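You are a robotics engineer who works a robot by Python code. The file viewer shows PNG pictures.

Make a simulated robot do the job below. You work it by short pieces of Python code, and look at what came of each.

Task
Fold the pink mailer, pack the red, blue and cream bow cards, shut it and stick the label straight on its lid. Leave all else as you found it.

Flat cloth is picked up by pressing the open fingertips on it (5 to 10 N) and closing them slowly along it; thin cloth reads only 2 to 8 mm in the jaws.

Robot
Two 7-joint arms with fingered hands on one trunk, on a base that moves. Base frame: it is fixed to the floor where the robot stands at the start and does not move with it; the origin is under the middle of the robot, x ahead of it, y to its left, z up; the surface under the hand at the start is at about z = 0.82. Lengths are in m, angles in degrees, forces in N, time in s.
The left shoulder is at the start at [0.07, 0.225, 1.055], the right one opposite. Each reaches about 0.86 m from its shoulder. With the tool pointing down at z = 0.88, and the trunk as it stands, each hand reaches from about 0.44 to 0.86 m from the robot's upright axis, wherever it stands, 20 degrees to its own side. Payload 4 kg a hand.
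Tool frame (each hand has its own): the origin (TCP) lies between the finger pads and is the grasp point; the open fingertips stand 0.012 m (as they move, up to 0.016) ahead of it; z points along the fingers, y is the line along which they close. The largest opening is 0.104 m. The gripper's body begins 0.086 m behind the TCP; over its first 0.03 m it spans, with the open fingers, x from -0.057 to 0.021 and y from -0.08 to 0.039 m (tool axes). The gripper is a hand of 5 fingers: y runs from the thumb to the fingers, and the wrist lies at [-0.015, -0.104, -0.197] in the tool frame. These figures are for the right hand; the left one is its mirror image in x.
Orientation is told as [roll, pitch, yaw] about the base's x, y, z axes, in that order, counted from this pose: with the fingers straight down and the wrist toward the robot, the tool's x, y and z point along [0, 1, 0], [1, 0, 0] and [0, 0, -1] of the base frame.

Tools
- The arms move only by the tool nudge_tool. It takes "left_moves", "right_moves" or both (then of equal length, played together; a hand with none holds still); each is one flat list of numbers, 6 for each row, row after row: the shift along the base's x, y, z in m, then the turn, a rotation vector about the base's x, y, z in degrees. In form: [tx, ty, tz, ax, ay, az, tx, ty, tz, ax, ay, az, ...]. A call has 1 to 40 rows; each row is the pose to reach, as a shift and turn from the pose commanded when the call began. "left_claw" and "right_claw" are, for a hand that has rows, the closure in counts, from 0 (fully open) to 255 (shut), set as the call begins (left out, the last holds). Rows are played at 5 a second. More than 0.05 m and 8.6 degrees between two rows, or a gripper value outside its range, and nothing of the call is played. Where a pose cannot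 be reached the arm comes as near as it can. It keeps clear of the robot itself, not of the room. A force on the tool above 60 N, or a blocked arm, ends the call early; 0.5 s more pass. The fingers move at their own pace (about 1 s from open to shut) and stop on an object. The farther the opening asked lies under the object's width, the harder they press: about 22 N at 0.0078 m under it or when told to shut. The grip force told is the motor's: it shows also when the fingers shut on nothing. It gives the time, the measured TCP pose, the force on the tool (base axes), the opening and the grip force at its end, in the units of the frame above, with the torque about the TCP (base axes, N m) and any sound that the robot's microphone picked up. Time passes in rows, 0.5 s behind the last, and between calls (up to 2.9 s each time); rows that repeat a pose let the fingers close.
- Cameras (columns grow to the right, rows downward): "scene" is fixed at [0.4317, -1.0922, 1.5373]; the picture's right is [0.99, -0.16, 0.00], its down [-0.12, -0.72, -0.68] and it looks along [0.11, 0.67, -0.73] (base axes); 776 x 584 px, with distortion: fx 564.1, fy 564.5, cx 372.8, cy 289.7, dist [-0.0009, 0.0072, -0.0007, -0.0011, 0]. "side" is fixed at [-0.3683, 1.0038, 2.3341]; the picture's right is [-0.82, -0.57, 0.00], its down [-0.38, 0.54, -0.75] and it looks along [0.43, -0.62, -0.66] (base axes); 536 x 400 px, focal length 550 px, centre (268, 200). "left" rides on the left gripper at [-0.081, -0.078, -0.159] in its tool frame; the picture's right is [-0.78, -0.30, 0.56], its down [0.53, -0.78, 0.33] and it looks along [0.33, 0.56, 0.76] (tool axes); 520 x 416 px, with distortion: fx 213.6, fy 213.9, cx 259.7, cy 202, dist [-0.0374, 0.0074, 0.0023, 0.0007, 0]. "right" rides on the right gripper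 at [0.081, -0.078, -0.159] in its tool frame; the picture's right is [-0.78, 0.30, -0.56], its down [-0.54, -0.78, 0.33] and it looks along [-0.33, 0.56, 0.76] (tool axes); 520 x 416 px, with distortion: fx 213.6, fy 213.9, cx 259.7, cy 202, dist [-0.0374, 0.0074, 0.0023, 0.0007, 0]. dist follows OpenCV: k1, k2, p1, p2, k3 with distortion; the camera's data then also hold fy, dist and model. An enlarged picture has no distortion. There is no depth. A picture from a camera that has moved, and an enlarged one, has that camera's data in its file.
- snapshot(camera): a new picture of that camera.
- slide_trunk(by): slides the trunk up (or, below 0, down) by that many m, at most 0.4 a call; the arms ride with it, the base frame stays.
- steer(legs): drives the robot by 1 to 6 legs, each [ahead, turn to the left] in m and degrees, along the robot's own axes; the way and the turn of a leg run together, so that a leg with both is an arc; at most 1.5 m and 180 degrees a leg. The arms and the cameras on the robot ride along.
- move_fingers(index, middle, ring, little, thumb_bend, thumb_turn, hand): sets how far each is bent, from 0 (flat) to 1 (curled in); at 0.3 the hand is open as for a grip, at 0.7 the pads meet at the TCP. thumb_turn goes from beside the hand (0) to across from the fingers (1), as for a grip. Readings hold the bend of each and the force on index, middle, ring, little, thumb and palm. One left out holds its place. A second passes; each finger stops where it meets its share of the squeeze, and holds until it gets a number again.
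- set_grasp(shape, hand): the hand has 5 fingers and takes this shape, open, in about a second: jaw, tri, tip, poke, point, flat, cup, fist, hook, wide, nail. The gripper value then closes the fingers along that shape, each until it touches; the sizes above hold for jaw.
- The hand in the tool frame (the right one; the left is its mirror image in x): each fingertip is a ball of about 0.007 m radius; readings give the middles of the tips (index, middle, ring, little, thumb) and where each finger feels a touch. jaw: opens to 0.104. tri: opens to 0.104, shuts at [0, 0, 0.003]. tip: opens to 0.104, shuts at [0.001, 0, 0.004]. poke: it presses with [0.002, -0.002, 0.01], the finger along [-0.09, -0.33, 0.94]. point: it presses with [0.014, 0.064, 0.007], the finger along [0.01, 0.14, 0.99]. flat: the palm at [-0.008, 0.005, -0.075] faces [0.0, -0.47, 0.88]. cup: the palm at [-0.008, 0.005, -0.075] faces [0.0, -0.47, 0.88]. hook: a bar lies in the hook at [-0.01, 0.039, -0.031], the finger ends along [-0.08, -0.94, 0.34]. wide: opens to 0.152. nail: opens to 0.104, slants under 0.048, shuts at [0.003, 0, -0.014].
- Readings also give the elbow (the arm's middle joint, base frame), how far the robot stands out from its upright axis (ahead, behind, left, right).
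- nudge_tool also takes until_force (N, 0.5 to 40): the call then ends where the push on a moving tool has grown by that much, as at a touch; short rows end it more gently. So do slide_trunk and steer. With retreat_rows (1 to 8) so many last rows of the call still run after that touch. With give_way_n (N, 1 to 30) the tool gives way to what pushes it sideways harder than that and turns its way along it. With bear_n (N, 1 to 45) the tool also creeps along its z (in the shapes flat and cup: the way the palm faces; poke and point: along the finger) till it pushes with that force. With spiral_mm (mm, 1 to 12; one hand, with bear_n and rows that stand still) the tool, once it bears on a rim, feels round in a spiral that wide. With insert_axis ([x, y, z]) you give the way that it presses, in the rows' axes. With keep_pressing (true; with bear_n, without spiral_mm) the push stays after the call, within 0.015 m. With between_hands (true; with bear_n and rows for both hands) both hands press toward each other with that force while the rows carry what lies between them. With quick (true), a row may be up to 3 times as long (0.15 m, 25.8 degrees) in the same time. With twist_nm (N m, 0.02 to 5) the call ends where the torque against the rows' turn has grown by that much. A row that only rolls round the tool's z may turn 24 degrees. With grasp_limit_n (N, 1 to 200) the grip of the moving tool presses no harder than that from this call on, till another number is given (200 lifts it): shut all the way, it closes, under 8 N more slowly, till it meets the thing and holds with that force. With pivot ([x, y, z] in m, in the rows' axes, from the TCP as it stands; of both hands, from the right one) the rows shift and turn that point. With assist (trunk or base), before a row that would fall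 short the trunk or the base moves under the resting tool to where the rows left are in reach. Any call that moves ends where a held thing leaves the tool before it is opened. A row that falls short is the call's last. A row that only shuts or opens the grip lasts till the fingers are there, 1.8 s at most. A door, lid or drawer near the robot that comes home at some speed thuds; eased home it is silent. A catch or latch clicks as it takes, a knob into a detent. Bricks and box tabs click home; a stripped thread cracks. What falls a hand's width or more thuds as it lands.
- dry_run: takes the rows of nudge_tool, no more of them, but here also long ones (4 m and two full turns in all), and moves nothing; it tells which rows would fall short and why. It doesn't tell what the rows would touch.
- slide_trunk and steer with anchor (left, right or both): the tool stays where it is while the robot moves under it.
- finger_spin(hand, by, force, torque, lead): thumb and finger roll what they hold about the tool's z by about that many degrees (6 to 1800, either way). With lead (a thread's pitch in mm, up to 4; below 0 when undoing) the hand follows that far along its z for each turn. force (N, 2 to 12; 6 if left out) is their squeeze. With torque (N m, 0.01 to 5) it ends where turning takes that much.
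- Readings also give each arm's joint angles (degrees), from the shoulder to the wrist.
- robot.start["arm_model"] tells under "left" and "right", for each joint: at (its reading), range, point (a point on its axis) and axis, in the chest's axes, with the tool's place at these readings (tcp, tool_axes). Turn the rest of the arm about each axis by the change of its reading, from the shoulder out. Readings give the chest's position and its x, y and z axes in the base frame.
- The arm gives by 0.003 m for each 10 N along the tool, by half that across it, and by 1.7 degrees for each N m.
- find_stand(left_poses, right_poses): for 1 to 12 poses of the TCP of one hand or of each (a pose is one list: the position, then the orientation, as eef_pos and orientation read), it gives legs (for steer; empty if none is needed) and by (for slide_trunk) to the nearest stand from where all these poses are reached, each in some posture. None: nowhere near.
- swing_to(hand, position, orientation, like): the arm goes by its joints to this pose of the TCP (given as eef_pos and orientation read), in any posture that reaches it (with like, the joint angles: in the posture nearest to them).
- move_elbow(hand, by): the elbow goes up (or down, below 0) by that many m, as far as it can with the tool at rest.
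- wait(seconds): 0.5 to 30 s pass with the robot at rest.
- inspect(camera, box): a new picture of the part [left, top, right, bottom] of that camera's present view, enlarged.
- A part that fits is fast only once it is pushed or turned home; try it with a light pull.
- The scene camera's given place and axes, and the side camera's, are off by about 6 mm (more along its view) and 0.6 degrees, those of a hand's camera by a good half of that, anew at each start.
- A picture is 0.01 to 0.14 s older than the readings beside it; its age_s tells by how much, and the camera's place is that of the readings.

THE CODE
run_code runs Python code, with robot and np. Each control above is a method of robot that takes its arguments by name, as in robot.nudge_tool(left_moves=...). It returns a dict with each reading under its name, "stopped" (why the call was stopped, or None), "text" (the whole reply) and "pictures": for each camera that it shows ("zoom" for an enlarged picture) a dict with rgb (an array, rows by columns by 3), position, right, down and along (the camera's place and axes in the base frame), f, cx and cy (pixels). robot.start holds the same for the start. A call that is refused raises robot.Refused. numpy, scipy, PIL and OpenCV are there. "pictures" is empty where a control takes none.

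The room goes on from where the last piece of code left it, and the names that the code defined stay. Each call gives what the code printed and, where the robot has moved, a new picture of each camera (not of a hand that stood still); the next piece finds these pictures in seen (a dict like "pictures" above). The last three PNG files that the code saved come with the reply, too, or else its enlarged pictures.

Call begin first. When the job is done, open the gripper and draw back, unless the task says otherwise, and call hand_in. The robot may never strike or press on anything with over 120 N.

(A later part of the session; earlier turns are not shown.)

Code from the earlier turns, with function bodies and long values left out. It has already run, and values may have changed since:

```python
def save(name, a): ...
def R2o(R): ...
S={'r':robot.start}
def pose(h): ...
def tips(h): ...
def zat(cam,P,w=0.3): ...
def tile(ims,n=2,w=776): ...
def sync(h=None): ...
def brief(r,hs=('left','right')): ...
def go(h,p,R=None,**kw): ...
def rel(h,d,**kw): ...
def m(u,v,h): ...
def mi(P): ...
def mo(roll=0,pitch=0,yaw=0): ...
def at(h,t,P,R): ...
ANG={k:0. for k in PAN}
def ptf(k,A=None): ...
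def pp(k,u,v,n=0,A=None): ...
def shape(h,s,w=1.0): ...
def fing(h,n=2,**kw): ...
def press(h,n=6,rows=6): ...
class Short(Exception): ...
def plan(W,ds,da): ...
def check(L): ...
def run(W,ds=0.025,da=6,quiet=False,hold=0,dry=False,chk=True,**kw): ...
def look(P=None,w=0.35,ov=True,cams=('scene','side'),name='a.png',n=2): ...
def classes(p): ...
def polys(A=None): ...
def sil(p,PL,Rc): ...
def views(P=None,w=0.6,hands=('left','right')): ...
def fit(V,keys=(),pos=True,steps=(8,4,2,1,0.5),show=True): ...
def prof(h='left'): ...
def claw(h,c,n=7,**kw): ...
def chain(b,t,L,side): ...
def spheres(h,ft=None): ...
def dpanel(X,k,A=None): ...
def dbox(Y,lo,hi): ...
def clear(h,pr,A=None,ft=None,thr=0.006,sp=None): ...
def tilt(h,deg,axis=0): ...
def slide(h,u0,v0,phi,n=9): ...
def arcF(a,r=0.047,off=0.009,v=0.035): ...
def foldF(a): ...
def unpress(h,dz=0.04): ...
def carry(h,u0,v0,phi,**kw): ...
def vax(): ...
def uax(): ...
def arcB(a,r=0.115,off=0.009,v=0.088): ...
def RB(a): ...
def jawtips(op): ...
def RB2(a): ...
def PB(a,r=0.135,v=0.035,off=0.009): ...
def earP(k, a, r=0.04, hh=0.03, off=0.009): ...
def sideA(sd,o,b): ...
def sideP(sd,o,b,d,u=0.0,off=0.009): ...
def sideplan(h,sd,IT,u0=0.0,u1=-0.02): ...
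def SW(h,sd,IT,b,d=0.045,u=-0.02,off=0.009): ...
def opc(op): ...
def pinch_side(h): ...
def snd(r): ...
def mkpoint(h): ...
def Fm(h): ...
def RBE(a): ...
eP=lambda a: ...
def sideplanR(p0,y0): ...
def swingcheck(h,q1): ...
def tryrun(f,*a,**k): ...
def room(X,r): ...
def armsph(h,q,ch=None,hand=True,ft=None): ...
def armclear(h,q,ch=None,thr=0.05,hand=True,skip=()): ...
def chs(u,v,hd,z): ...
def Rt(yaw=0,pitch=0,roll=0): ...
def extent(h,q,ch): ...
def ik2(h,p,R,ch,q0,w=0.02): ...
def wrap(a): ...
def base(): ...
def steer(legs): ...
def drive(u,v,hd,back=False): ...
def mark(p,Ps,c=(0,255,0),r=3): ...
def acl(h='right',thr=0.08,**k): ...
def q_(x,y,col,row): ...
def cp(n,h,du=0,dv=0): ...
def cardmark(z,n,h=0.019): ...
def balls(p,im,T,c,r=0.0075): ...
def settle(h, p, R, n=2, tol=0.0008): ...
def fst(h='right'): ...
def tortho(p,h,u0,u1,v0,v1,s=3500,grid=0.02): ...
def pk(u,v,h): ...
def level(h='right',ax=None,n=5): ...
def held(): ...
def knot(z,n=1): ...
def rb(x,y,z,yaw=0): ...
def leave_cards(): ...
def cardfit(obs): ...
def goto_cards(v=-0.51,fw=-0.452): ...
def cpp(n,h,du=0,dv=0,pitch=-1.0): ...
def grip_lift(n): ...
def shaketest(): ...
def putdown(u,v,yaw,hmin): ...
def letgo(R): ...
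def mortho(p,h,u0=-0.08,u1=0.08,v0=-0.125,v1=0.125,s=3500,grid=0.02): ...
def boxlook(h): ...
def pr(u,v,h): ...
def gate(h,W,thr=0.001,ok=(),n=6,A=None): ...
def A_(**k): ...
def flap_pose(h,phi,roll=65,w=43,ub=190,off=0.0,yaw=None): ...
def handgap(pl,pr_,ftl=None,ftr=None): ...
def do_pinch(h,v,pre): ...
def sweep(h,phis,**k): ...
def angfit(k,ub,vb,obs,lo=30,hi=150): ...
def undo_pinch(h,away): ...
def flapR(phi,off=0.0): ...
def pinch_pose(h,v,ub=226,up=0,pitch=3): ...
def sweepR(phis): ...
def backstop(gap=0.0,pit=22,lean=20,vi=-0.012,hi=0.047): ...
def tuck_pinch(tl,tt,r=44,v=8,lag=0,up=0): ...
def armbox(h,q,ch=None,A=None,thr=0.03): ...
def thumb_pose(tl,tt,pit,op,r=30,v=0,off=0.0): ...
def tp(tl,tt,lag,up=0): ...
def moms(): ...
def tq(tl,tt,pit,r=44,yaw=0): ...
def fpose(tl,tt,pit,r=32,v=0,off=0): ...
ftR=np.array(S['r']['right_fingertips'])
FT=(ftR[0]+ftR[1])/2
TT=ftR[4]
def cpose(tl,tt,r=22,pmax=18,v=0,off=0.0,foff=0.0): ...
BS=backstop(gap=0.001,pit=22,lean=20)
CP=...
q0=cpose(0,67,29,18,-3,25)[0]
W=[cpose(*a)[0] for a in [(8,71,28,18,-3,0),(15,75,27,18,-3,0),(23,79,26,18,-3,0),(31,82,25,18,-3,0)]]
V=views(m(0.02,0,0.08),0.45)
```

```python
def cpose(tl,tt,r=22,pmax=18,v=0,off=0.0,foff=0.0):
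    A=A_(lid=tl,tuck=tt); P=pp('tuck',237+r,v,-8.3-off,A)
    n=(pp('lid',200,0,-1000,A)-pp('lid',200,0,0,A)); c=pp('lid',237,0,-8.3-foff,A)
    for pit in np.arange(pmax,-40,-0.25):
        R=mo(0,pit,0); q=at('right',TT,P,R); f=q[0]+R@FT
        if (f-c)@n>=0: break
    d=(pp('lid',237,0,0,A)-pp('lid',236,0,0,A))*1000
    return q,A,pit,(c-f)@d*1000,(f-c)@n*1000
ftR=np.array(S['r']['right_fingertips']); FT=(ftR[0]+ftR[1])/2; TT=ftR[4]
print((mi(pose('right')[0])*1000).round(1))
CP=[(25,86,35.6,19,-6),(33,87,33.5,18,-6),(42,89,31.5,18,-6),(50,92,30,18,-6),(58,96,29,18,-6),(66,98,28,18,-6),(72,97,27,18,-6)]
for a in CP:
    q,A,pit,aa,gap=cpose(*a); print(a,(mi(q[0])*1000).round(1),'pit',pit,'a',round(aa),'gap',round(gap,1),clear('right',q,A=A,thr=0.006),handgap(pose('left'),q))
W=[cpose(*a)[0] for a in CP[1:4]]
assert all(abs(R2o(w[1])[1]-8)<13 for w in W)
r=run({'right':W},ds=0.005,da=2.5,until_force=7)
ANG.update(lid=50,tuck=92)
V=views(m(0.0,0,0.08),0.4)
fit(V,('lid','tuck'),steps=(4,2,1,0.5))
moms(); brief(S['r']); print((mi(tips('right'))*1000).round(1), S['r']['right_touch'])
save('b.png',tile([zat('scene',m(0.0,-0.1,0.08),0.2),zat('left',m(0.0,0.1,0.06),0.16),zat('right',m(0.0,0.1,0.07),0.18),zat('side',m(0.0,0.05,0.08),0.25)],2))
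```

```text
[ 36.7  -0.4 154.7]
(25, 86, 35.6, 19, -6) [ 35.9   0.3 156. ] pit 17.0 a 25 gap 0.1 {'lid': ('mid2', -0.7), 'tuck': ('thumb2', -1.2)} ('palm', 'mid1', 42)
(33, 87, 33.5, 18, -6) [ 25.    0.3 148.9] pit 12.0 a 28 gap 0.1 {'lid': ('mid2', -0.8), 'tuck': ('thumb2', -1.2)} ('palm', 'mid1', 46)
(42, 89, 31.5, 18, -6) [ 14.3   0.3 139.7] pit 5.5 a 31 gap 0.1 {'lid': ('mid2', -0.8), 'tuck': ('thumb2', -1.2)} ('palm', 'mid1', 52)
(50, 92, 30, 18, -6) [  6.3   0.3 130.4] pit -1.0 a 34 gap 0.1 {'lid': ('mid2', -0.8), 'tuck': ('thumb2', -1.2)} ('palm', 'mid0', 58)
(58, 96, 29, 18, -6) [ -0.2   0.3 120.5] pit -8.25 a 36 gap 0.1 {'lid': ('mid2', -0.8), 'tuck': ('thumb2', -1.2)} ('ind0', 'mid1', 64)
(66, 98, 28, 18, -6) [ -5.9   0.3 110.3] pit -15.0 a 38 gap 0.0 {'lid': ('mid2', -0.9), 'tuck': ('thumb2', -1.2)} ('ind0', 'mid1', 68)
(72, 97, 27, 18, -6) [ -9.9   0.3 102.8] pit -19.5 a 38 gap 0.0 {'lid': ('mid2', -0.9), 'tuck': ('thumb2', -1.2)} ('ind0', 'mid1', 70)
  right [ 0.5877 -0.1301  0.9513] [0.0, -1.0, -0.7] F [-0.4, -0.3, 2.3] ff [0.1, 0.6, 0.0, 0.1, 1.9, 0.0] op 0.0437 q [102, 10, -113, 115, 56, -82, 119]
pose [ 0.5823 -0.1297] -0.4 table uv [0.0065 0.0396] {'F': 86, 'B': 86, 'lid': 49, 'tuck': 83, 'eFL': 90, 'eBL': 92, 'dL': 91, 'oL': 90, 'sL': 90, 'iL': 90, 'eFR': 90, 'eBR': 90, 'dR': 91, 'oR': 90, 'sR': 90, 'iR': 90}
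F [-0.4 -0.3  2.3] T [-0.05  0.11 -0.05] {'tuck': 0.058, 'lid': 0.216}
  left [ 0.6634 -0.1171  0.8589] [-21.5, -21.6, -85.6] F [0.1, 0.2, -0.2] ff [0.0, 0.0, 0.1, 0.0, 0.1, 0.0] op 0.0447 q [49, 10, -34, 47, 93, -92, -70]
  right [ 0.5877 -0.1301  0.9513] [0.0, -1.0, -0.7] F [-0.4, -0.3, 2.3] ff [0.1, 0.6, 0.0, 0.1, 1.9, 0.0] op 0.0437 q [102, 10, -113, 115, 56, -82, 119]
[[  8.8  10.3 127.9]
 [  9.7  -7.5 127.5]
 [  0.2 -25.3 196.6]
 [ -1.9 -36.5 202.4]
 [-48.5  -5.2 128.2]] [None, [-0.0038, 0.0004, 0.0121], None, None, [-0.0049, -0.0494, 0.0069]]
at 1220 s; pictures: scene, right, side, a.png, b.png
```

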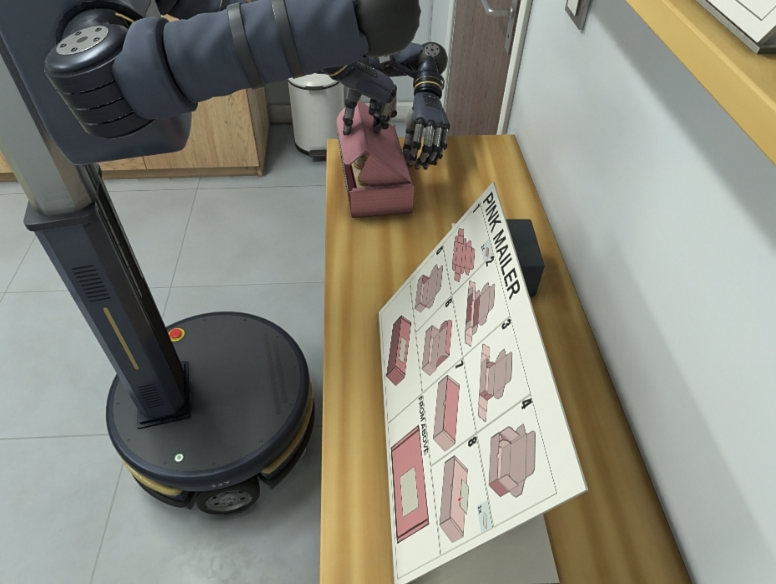

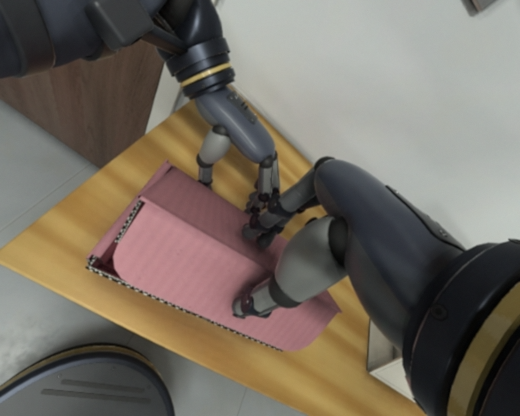

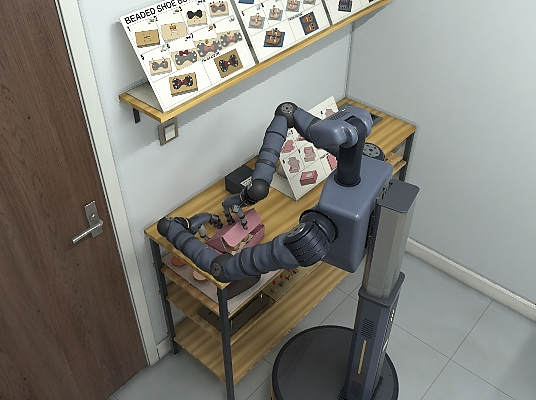

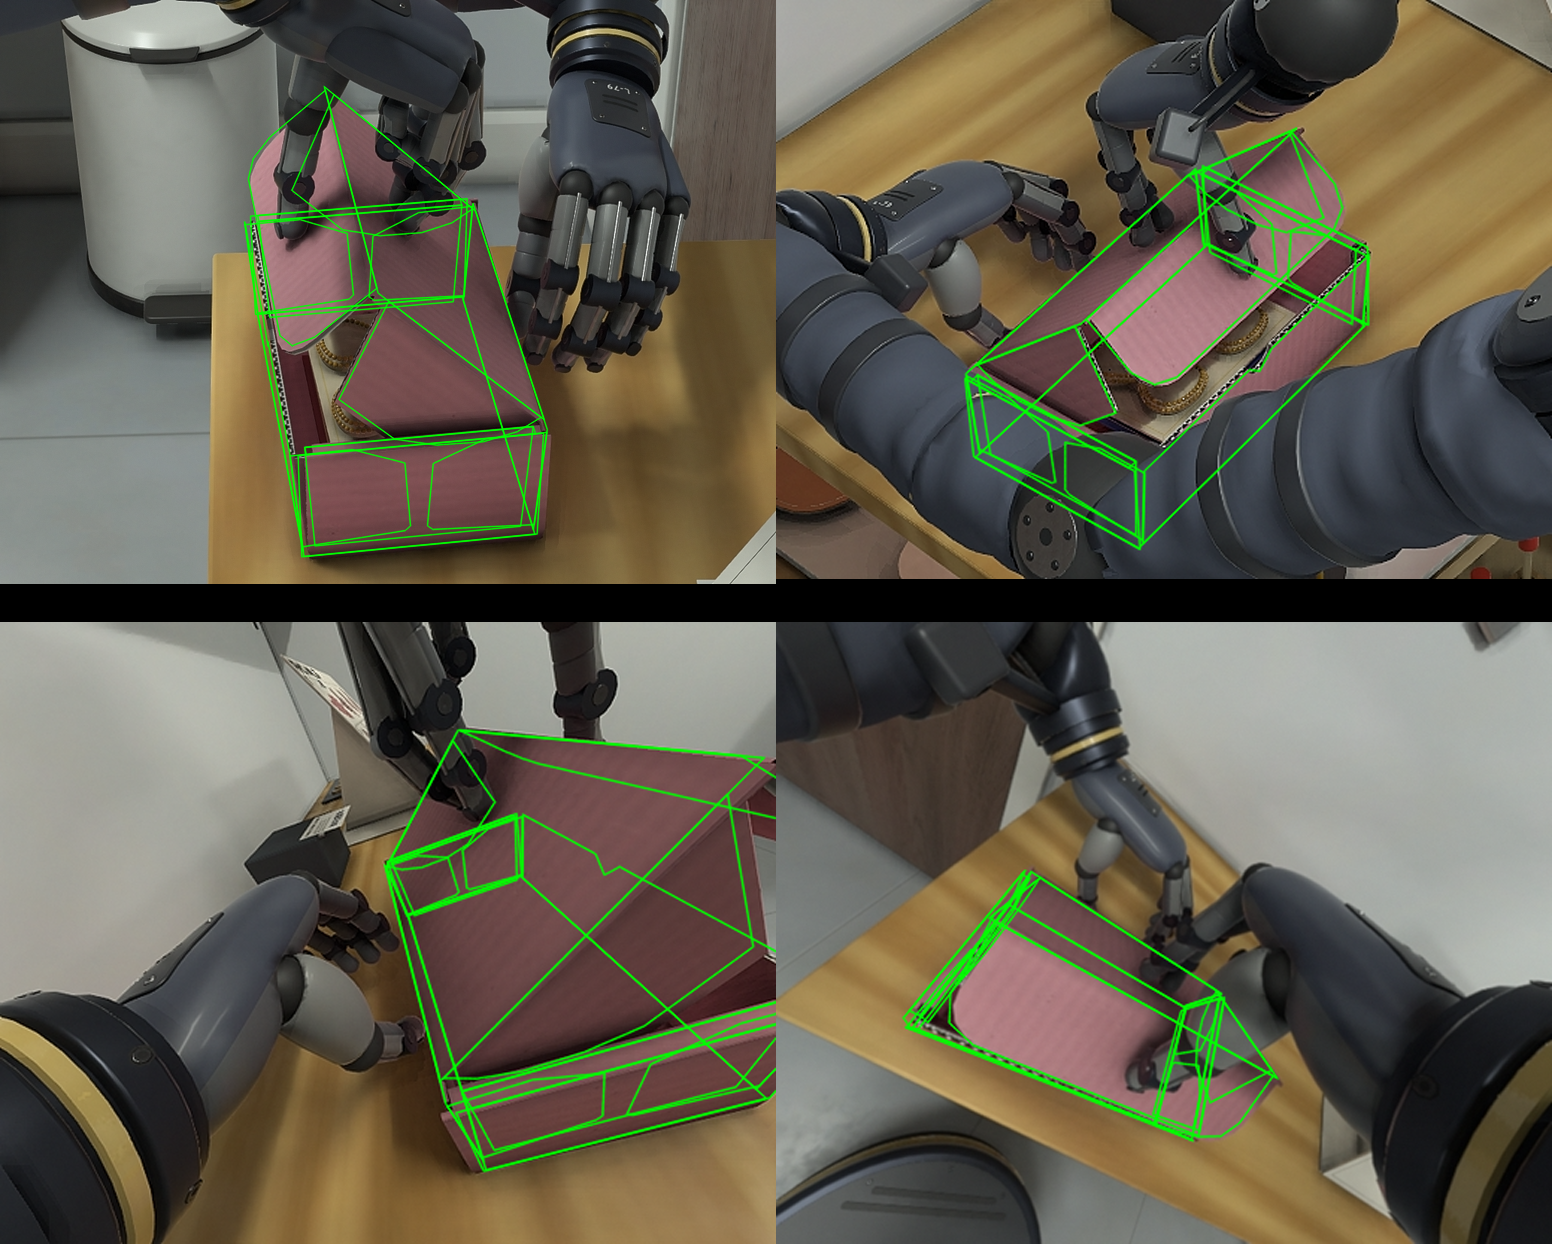

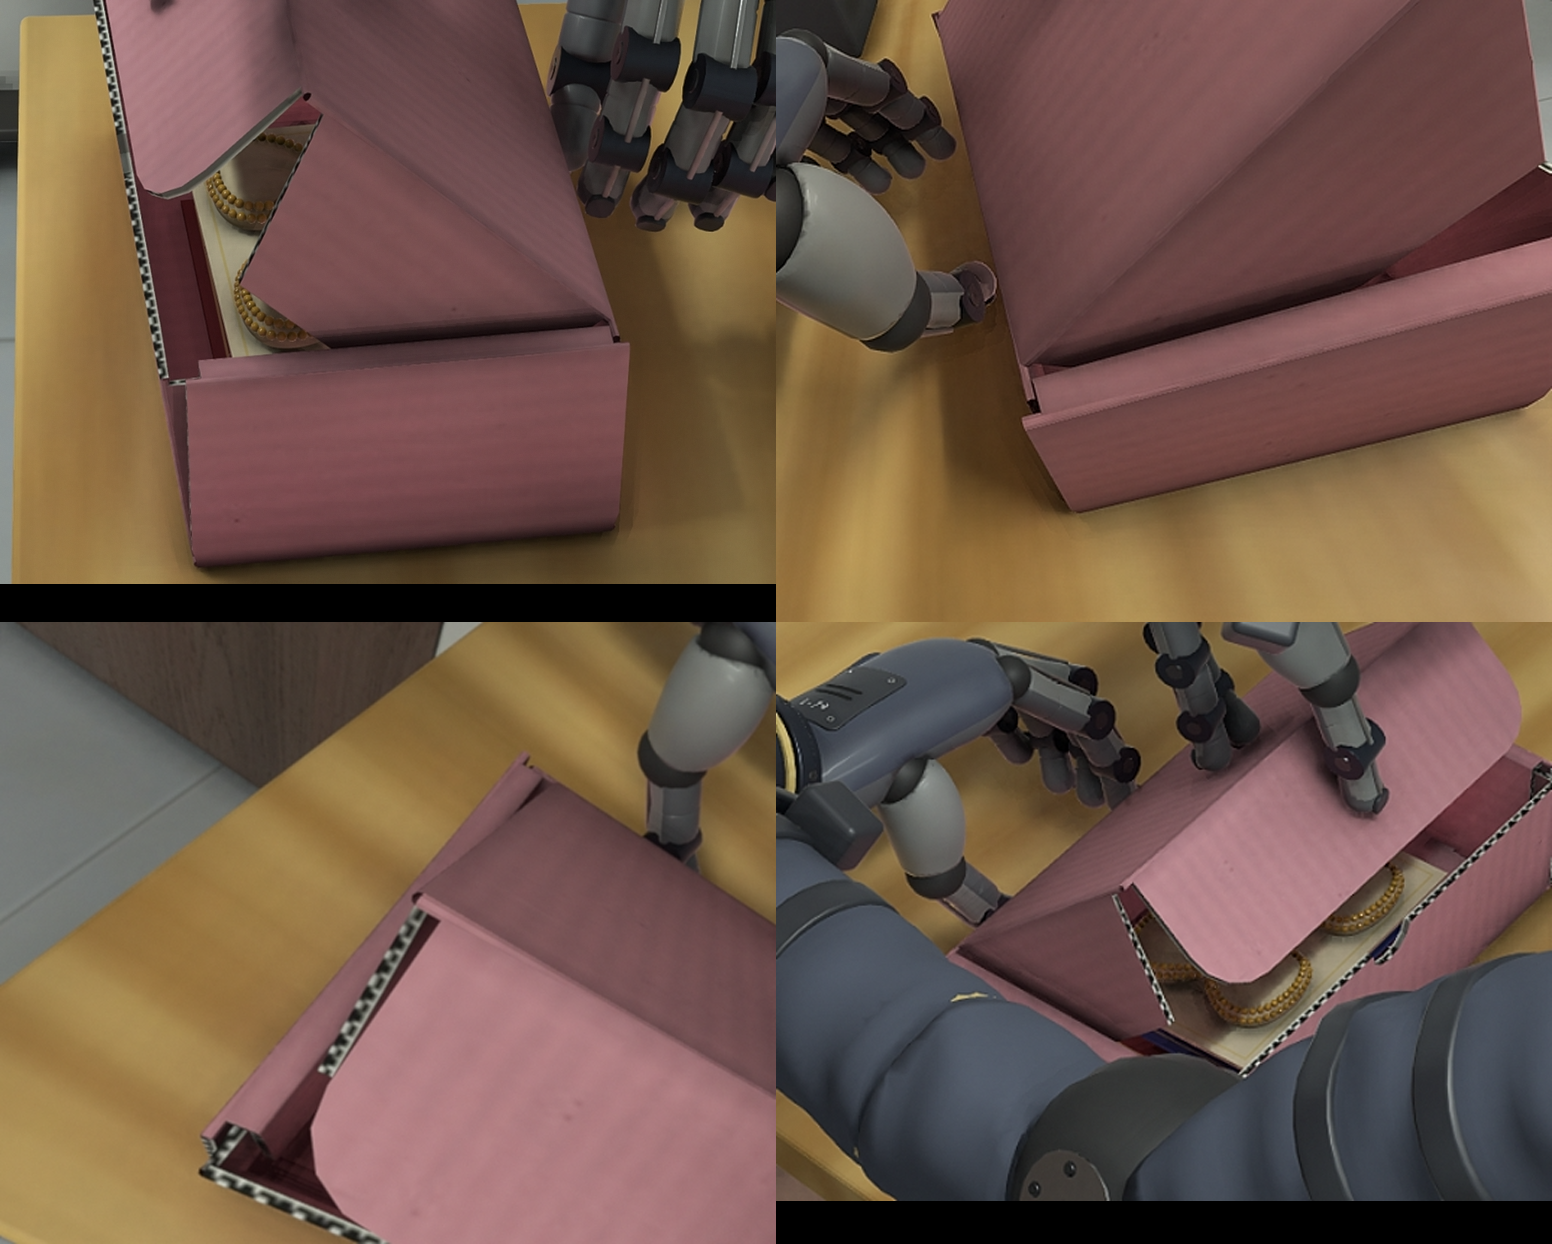

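```python
CP=[(49,83,34,18,-5.5,-3,-0.8),(53,91,32,18,-5.5,-3,-0.8),(57,98,31,18,-5.5,-3,-0.8)]
print((mi(pose('right')[0])*1000).round(1))
for a in CP:
    q,A,pit,aa,gap=cpose(*a); print(a,(mi(q[0])*1000).round(1),'pit',pit,'a',round(aa),'gap',round(gap,1),clear('right',q,A=A,thr=0.006),handgap(pose('left'),q),'tip',(mi(pp('tuck',293.5,0,-1.25,A))*1000).round(1))
print('rim',(mi(pp('F',-121.8,20,1.25))*1000).round(1))
W=[cpose(*a)[0] for a in CP[1:]]
assert all(abs(R2o(w[1])[1]+5)<13 for w in W)
r=run({'right':W},ds=0.003,da=2,until_force=7)
ANG.update(lid=57,tuck=96)
V=views(m(0.0,0,0.08),0.4)
fit(V,('lid','tuck','F'),steps=(2,1,0.5))
moms(); brief(S['r']); print((mi(tips('right'))*1000).round(1), S['r']['right_touch'])
Z=[zat('scene',m(-0.05,-0.06,0.07),0.13),zat('side',m(-0.05,0.0,0.07),0.18),zat('right',m(-0.05,0.05,0.07),0.16),zat('left',m(-0.03,0.1,0.07),0.12)]
save('b.png',tile(Z,2))
```

```text
[  5.4  -0.3 131.3]
(49, 83, 34, 18, -5.5, -3, -0.8) [  3.7   0.8 133.7] pit -3.0 a 29 gap 0.2 {'lid': ('ind2', -1.1), 'tuck': ('thumb2', -3.1)} ('palm', 'mid1', 63) tip [-64.    0.  110.9]
(53, 91, 32, 18, -5.5, -3, -0.8) [  3.5   0.8 125.7] pit -5.5 a 35 gap 0.1 {'lid': ('ind2', -1.1), 'tuck': ('thumb2', -3.1)} ('palm', 'mid1', 61) tip [-61.4  -0.   96.4]
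(57, 98, 31, 18, -5.5, -3, -0.8) [  3.    0.8 118.8] pit -8.5 a 40 gap 0.1 {'lid': ('ind2', -1.2), 'tuck': ('thumb2', -3.0)} ('ind0', 'mid1', 61) tip [-57.5  -0.   83.9]
rim [-63.   20.   64.4]
  off right 0.0043 0.4
  right [ 0.5817 -0.1296  0.9411] [-0.4, -8.4, -0.3] F [-1.5, -0.9, 5.2] ff [0.1, 4.3, 0.0, 0.0, 3.3, 0.0] op 0.0393 q [101, 6, -117, 118, 48, -87, 126]
pose [ 0.5893 -0.1302] 0.6 table uv [0.0135 0.0398] {'F': 86, 'B': 86, 'lid': 58, 'tuck': 89, 'eFL': 90, 'eBL': 92, 'dL': 91, 'oL': 90, 'sL': 90, 'iL': 90, 'eFR': 90, 'eBR': 90, 'dR': 91, 'oR': 90, 'sR': 90, 'iR': 90}
F [-1.5 -0.9  5.2] T [-0.03  0.04  0.  ] {'tuck': -0.069, 'lid': 0.322}
  left [ 0.663  -0.1171  0.8594] [-21.5, -21.6, -85.6] F [0.5, -0.2, 0.0] ff [0.4, 0.1, 0.1, 0.0, 0.1, 0.0] op 0.0447 q [49, 10, -34, 47, 93, -92, -70]
  right [ 0.5817 -0.1296  0.9411] [-0.4, -8.4, -0.3] F [-1.5, -0.9, 5.2] ff [0.1, 4.3, 0.0, 0.0, 3.3, 0.0] op 0.0393 q [101, 6, -117, 118, 48, -87, 126]
[[ -3.7  11.2 118. ]
 [ -3.5  -5.9 116.3]
 [-21.4 -23.6 185.4]
 [-24.4 -34.7 190.9]
 [-55.7  -4.3 111.5]] [None, [-0.0026, 0.0017, 0.0118], None, None, [-0.0061, -0.0446, 0.0058]]
at 1222 s; pictures: scene, right, side, a.png, b.png
```

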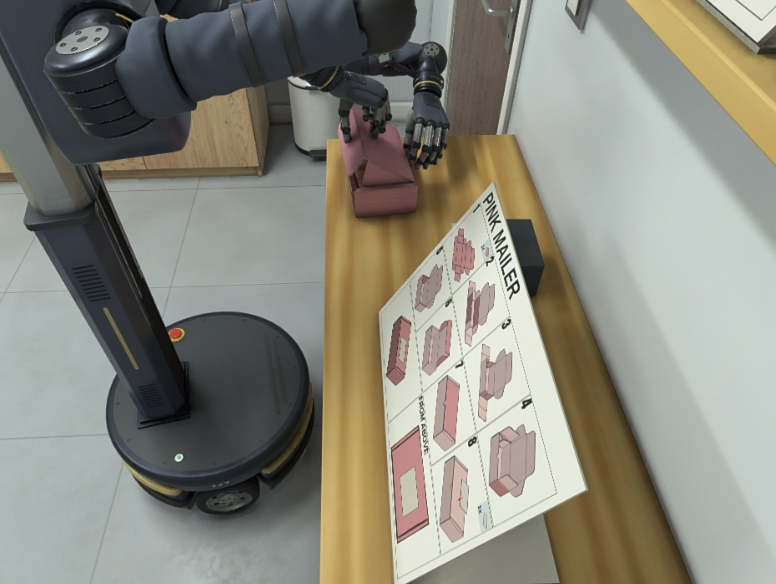

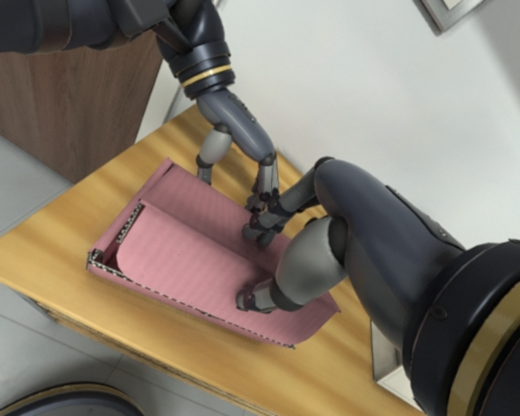

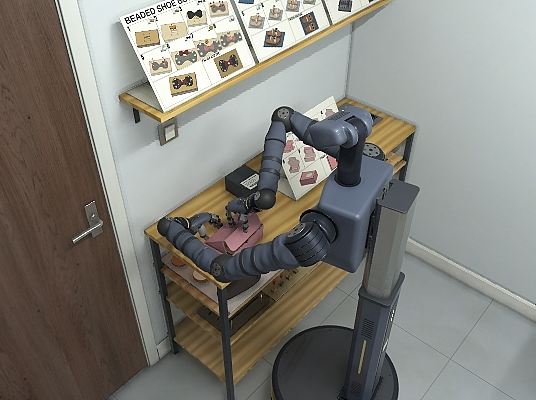

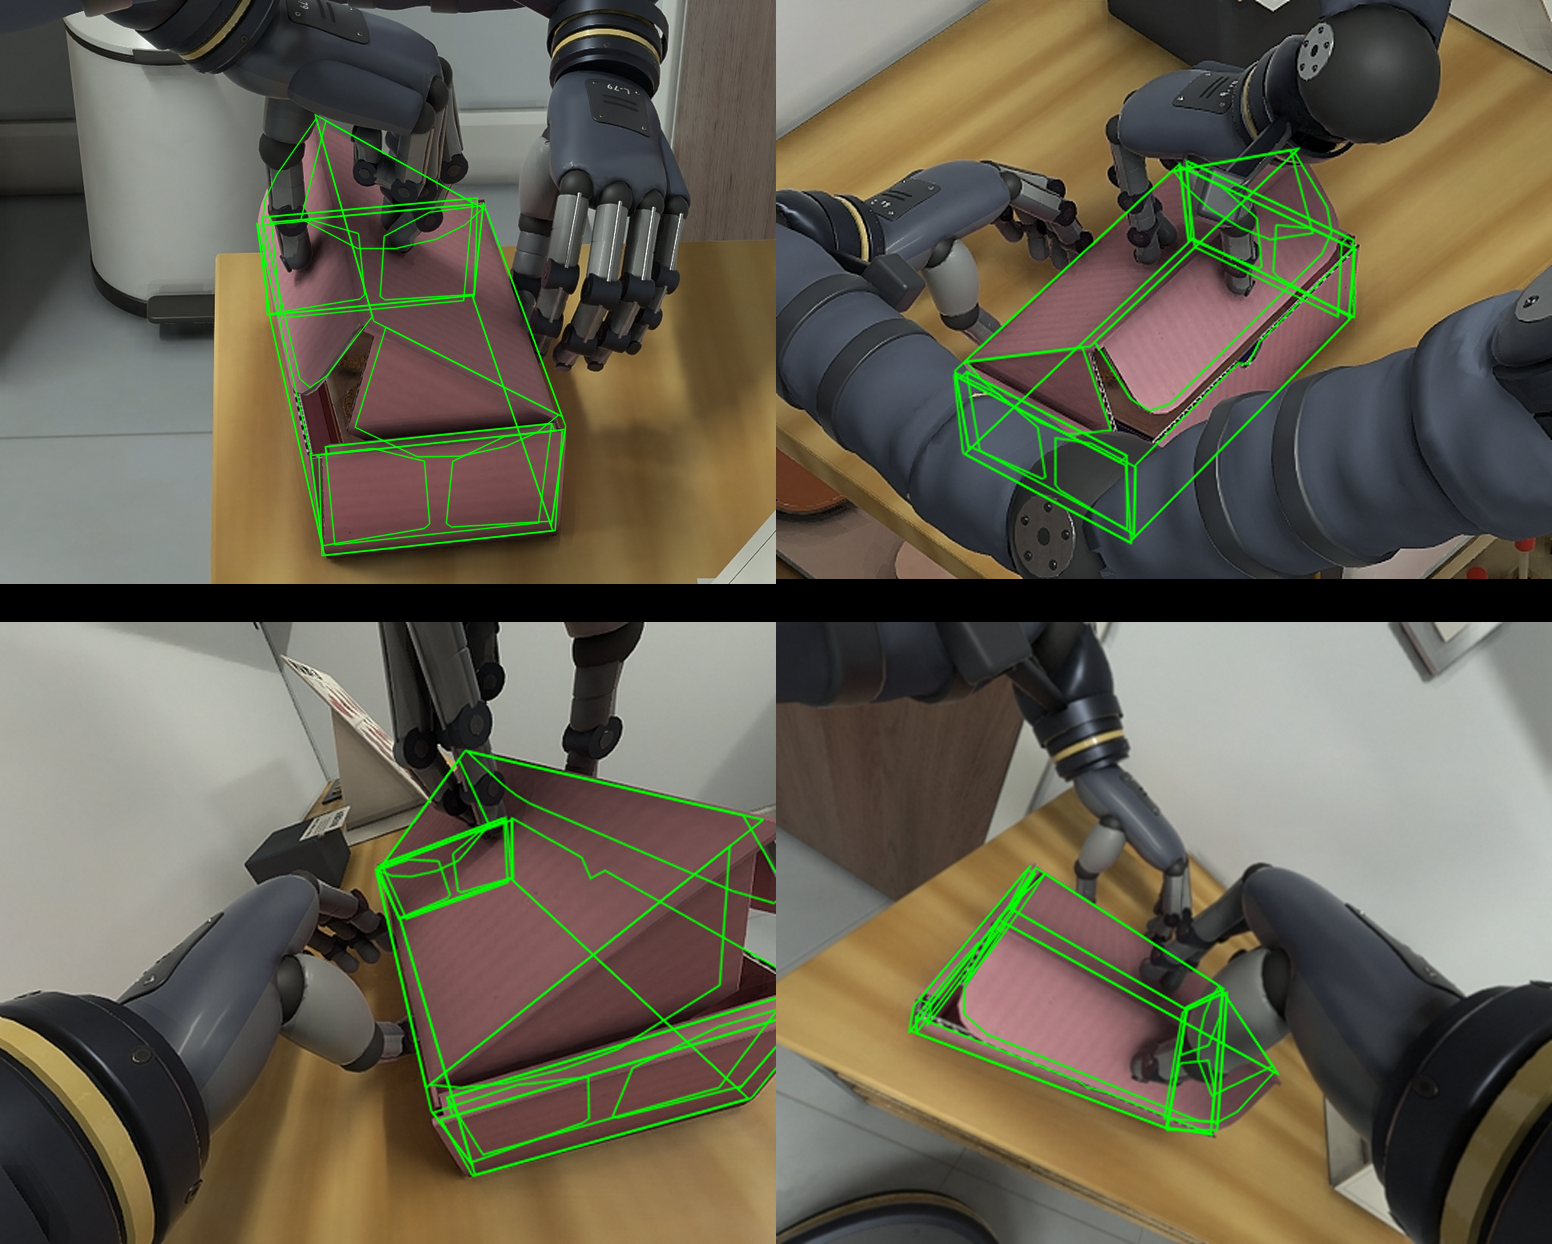

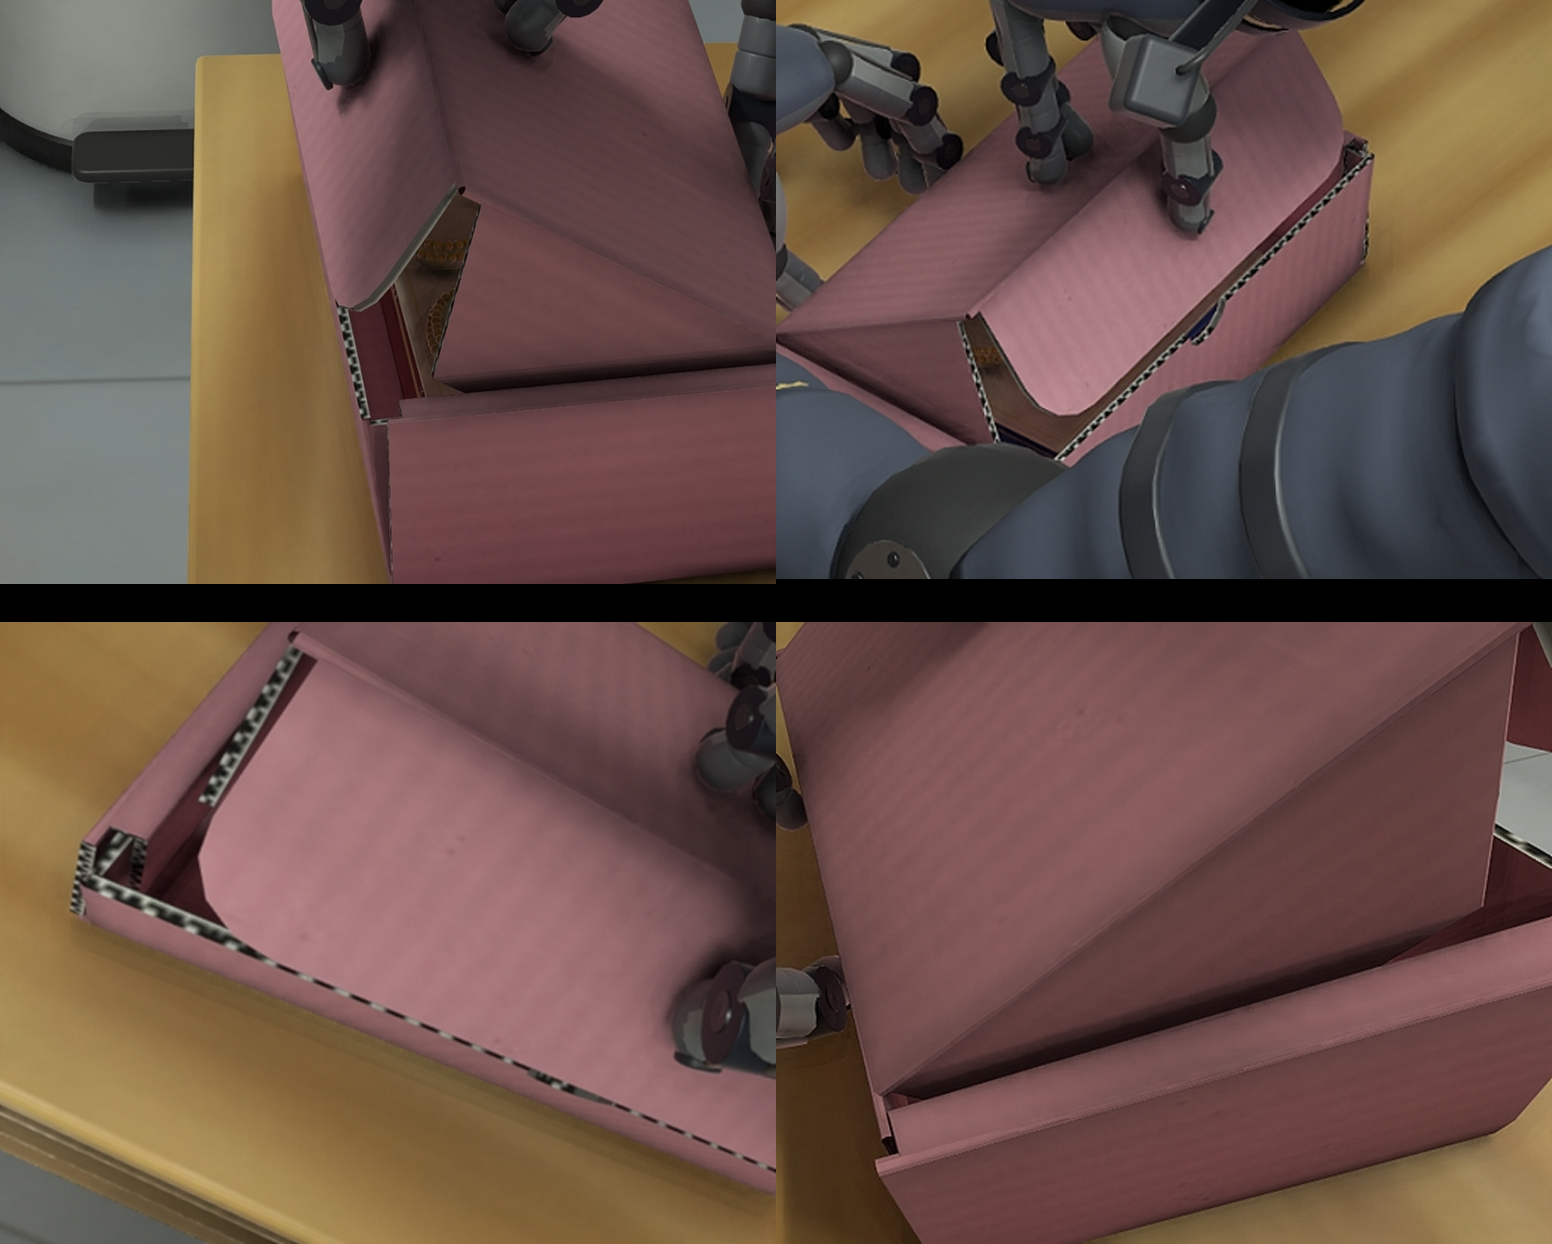

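```python
print(S['r']['right_bend'], S['r']['right_fingertips'])
tb=S['r']['right_bend'][4]
r=fing('right',n=1,thumb_bend=float(tb+0.06))
print(r['right_bend'], r['right_fingertips'])
ANG.update(tuck=96)
V=views(m(0.0,0,0.08),0.4)
fit(V,('lid','tuck'),steps=(2,1,0.5))
moms(); brief(S['r']); print((mi(tips('right'))*1000).round(1), S['r']['right_touch'])
Z=[zat('scene',m(-0.05,-0.06,0.07),0.13),zat('side',m(-0.05,0.0,0.07),0.18),zat('right',m(-0.05,0.05,0.07),0.16),zat('left',m(-0.03,0.1,0.07),0.12)]
save('b.png',tile(Z,2))
```

```text
[0.68, 0.7, 1.0, 1.0, 0.43, 1.0] [[0.0106, 0.0033, 0.0035], [-0.0065, 0.0035, 0.0054], [-0.025, -0.0039, -0.0654], [-0.0362, -0.0059, -0.0712], [-0.0057, -0.0489, 0.0025]]
[0.68, 0.7, 1.0, 1.0, 0.51, 1.0] [[0.0102, 0.0046, 0.0044], [-0.0073, 0.0051, 0.0049], [-0.025, -0.0039, -0.0654], [-0.0362, -0.0059, -0.0712], [-0.0053, -0.0418, 0.0021]]
pose [ 0.5903 -0.1302] 1.0 table uv [0.0145 0.0399] {'F': 86, 'B': 86, 'lid': 58, 'tuck': 88, 'eFL': 90, 'eBL': 92, 'dL': 91, 'oL': 90, 'sL': 90, 'iL': 90, 'eFR': 90, 'eBR': 90, 'dR': 91, 'oR': 90, 'sR': 90, 'iR': 90}
F [-3.31 -1.15  5.28] T [-0.05  0.01  0.  ] {'tuck': -0.075, 'lid': 0.203}
  left [ 0.6629 -0.1171  0.8596] [-21.6, -21.5, -85.6] F [1.04, 0.36, 0.18] ff [1.2, 0.0, 0.0, 0.0, 0.6, 0.0] op 0.0445 q [49, 10, -34, 47, 93, -92, -70]
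  right [ 0.5811 -0.1304  0.9414] [-0.5, -8.4, -0.2] F [-3.31, -1.15, 5.28] ff [0.4, 6.6, 0.0, 0.0, 6.2, 0.1] op 0.0332 q [101, 6, -117, 118, 48, -87, 126]
[[ -3.8  10.  117.6]
 [ -3.6  -7.5 117.4]
 [-23.2 -24.1 185.7]
 [-26.2 -35.2 191.3]
 [-50.4  -4.5 113.3]] [[0.0098, -0.0019, 0.0084], [-0.0022, 0.0027, 0.0129], None, None, [-0.0053, -0.038, 0.0057]]
at 1223 s; pictures: scene, right, side, a.png, b.png
```

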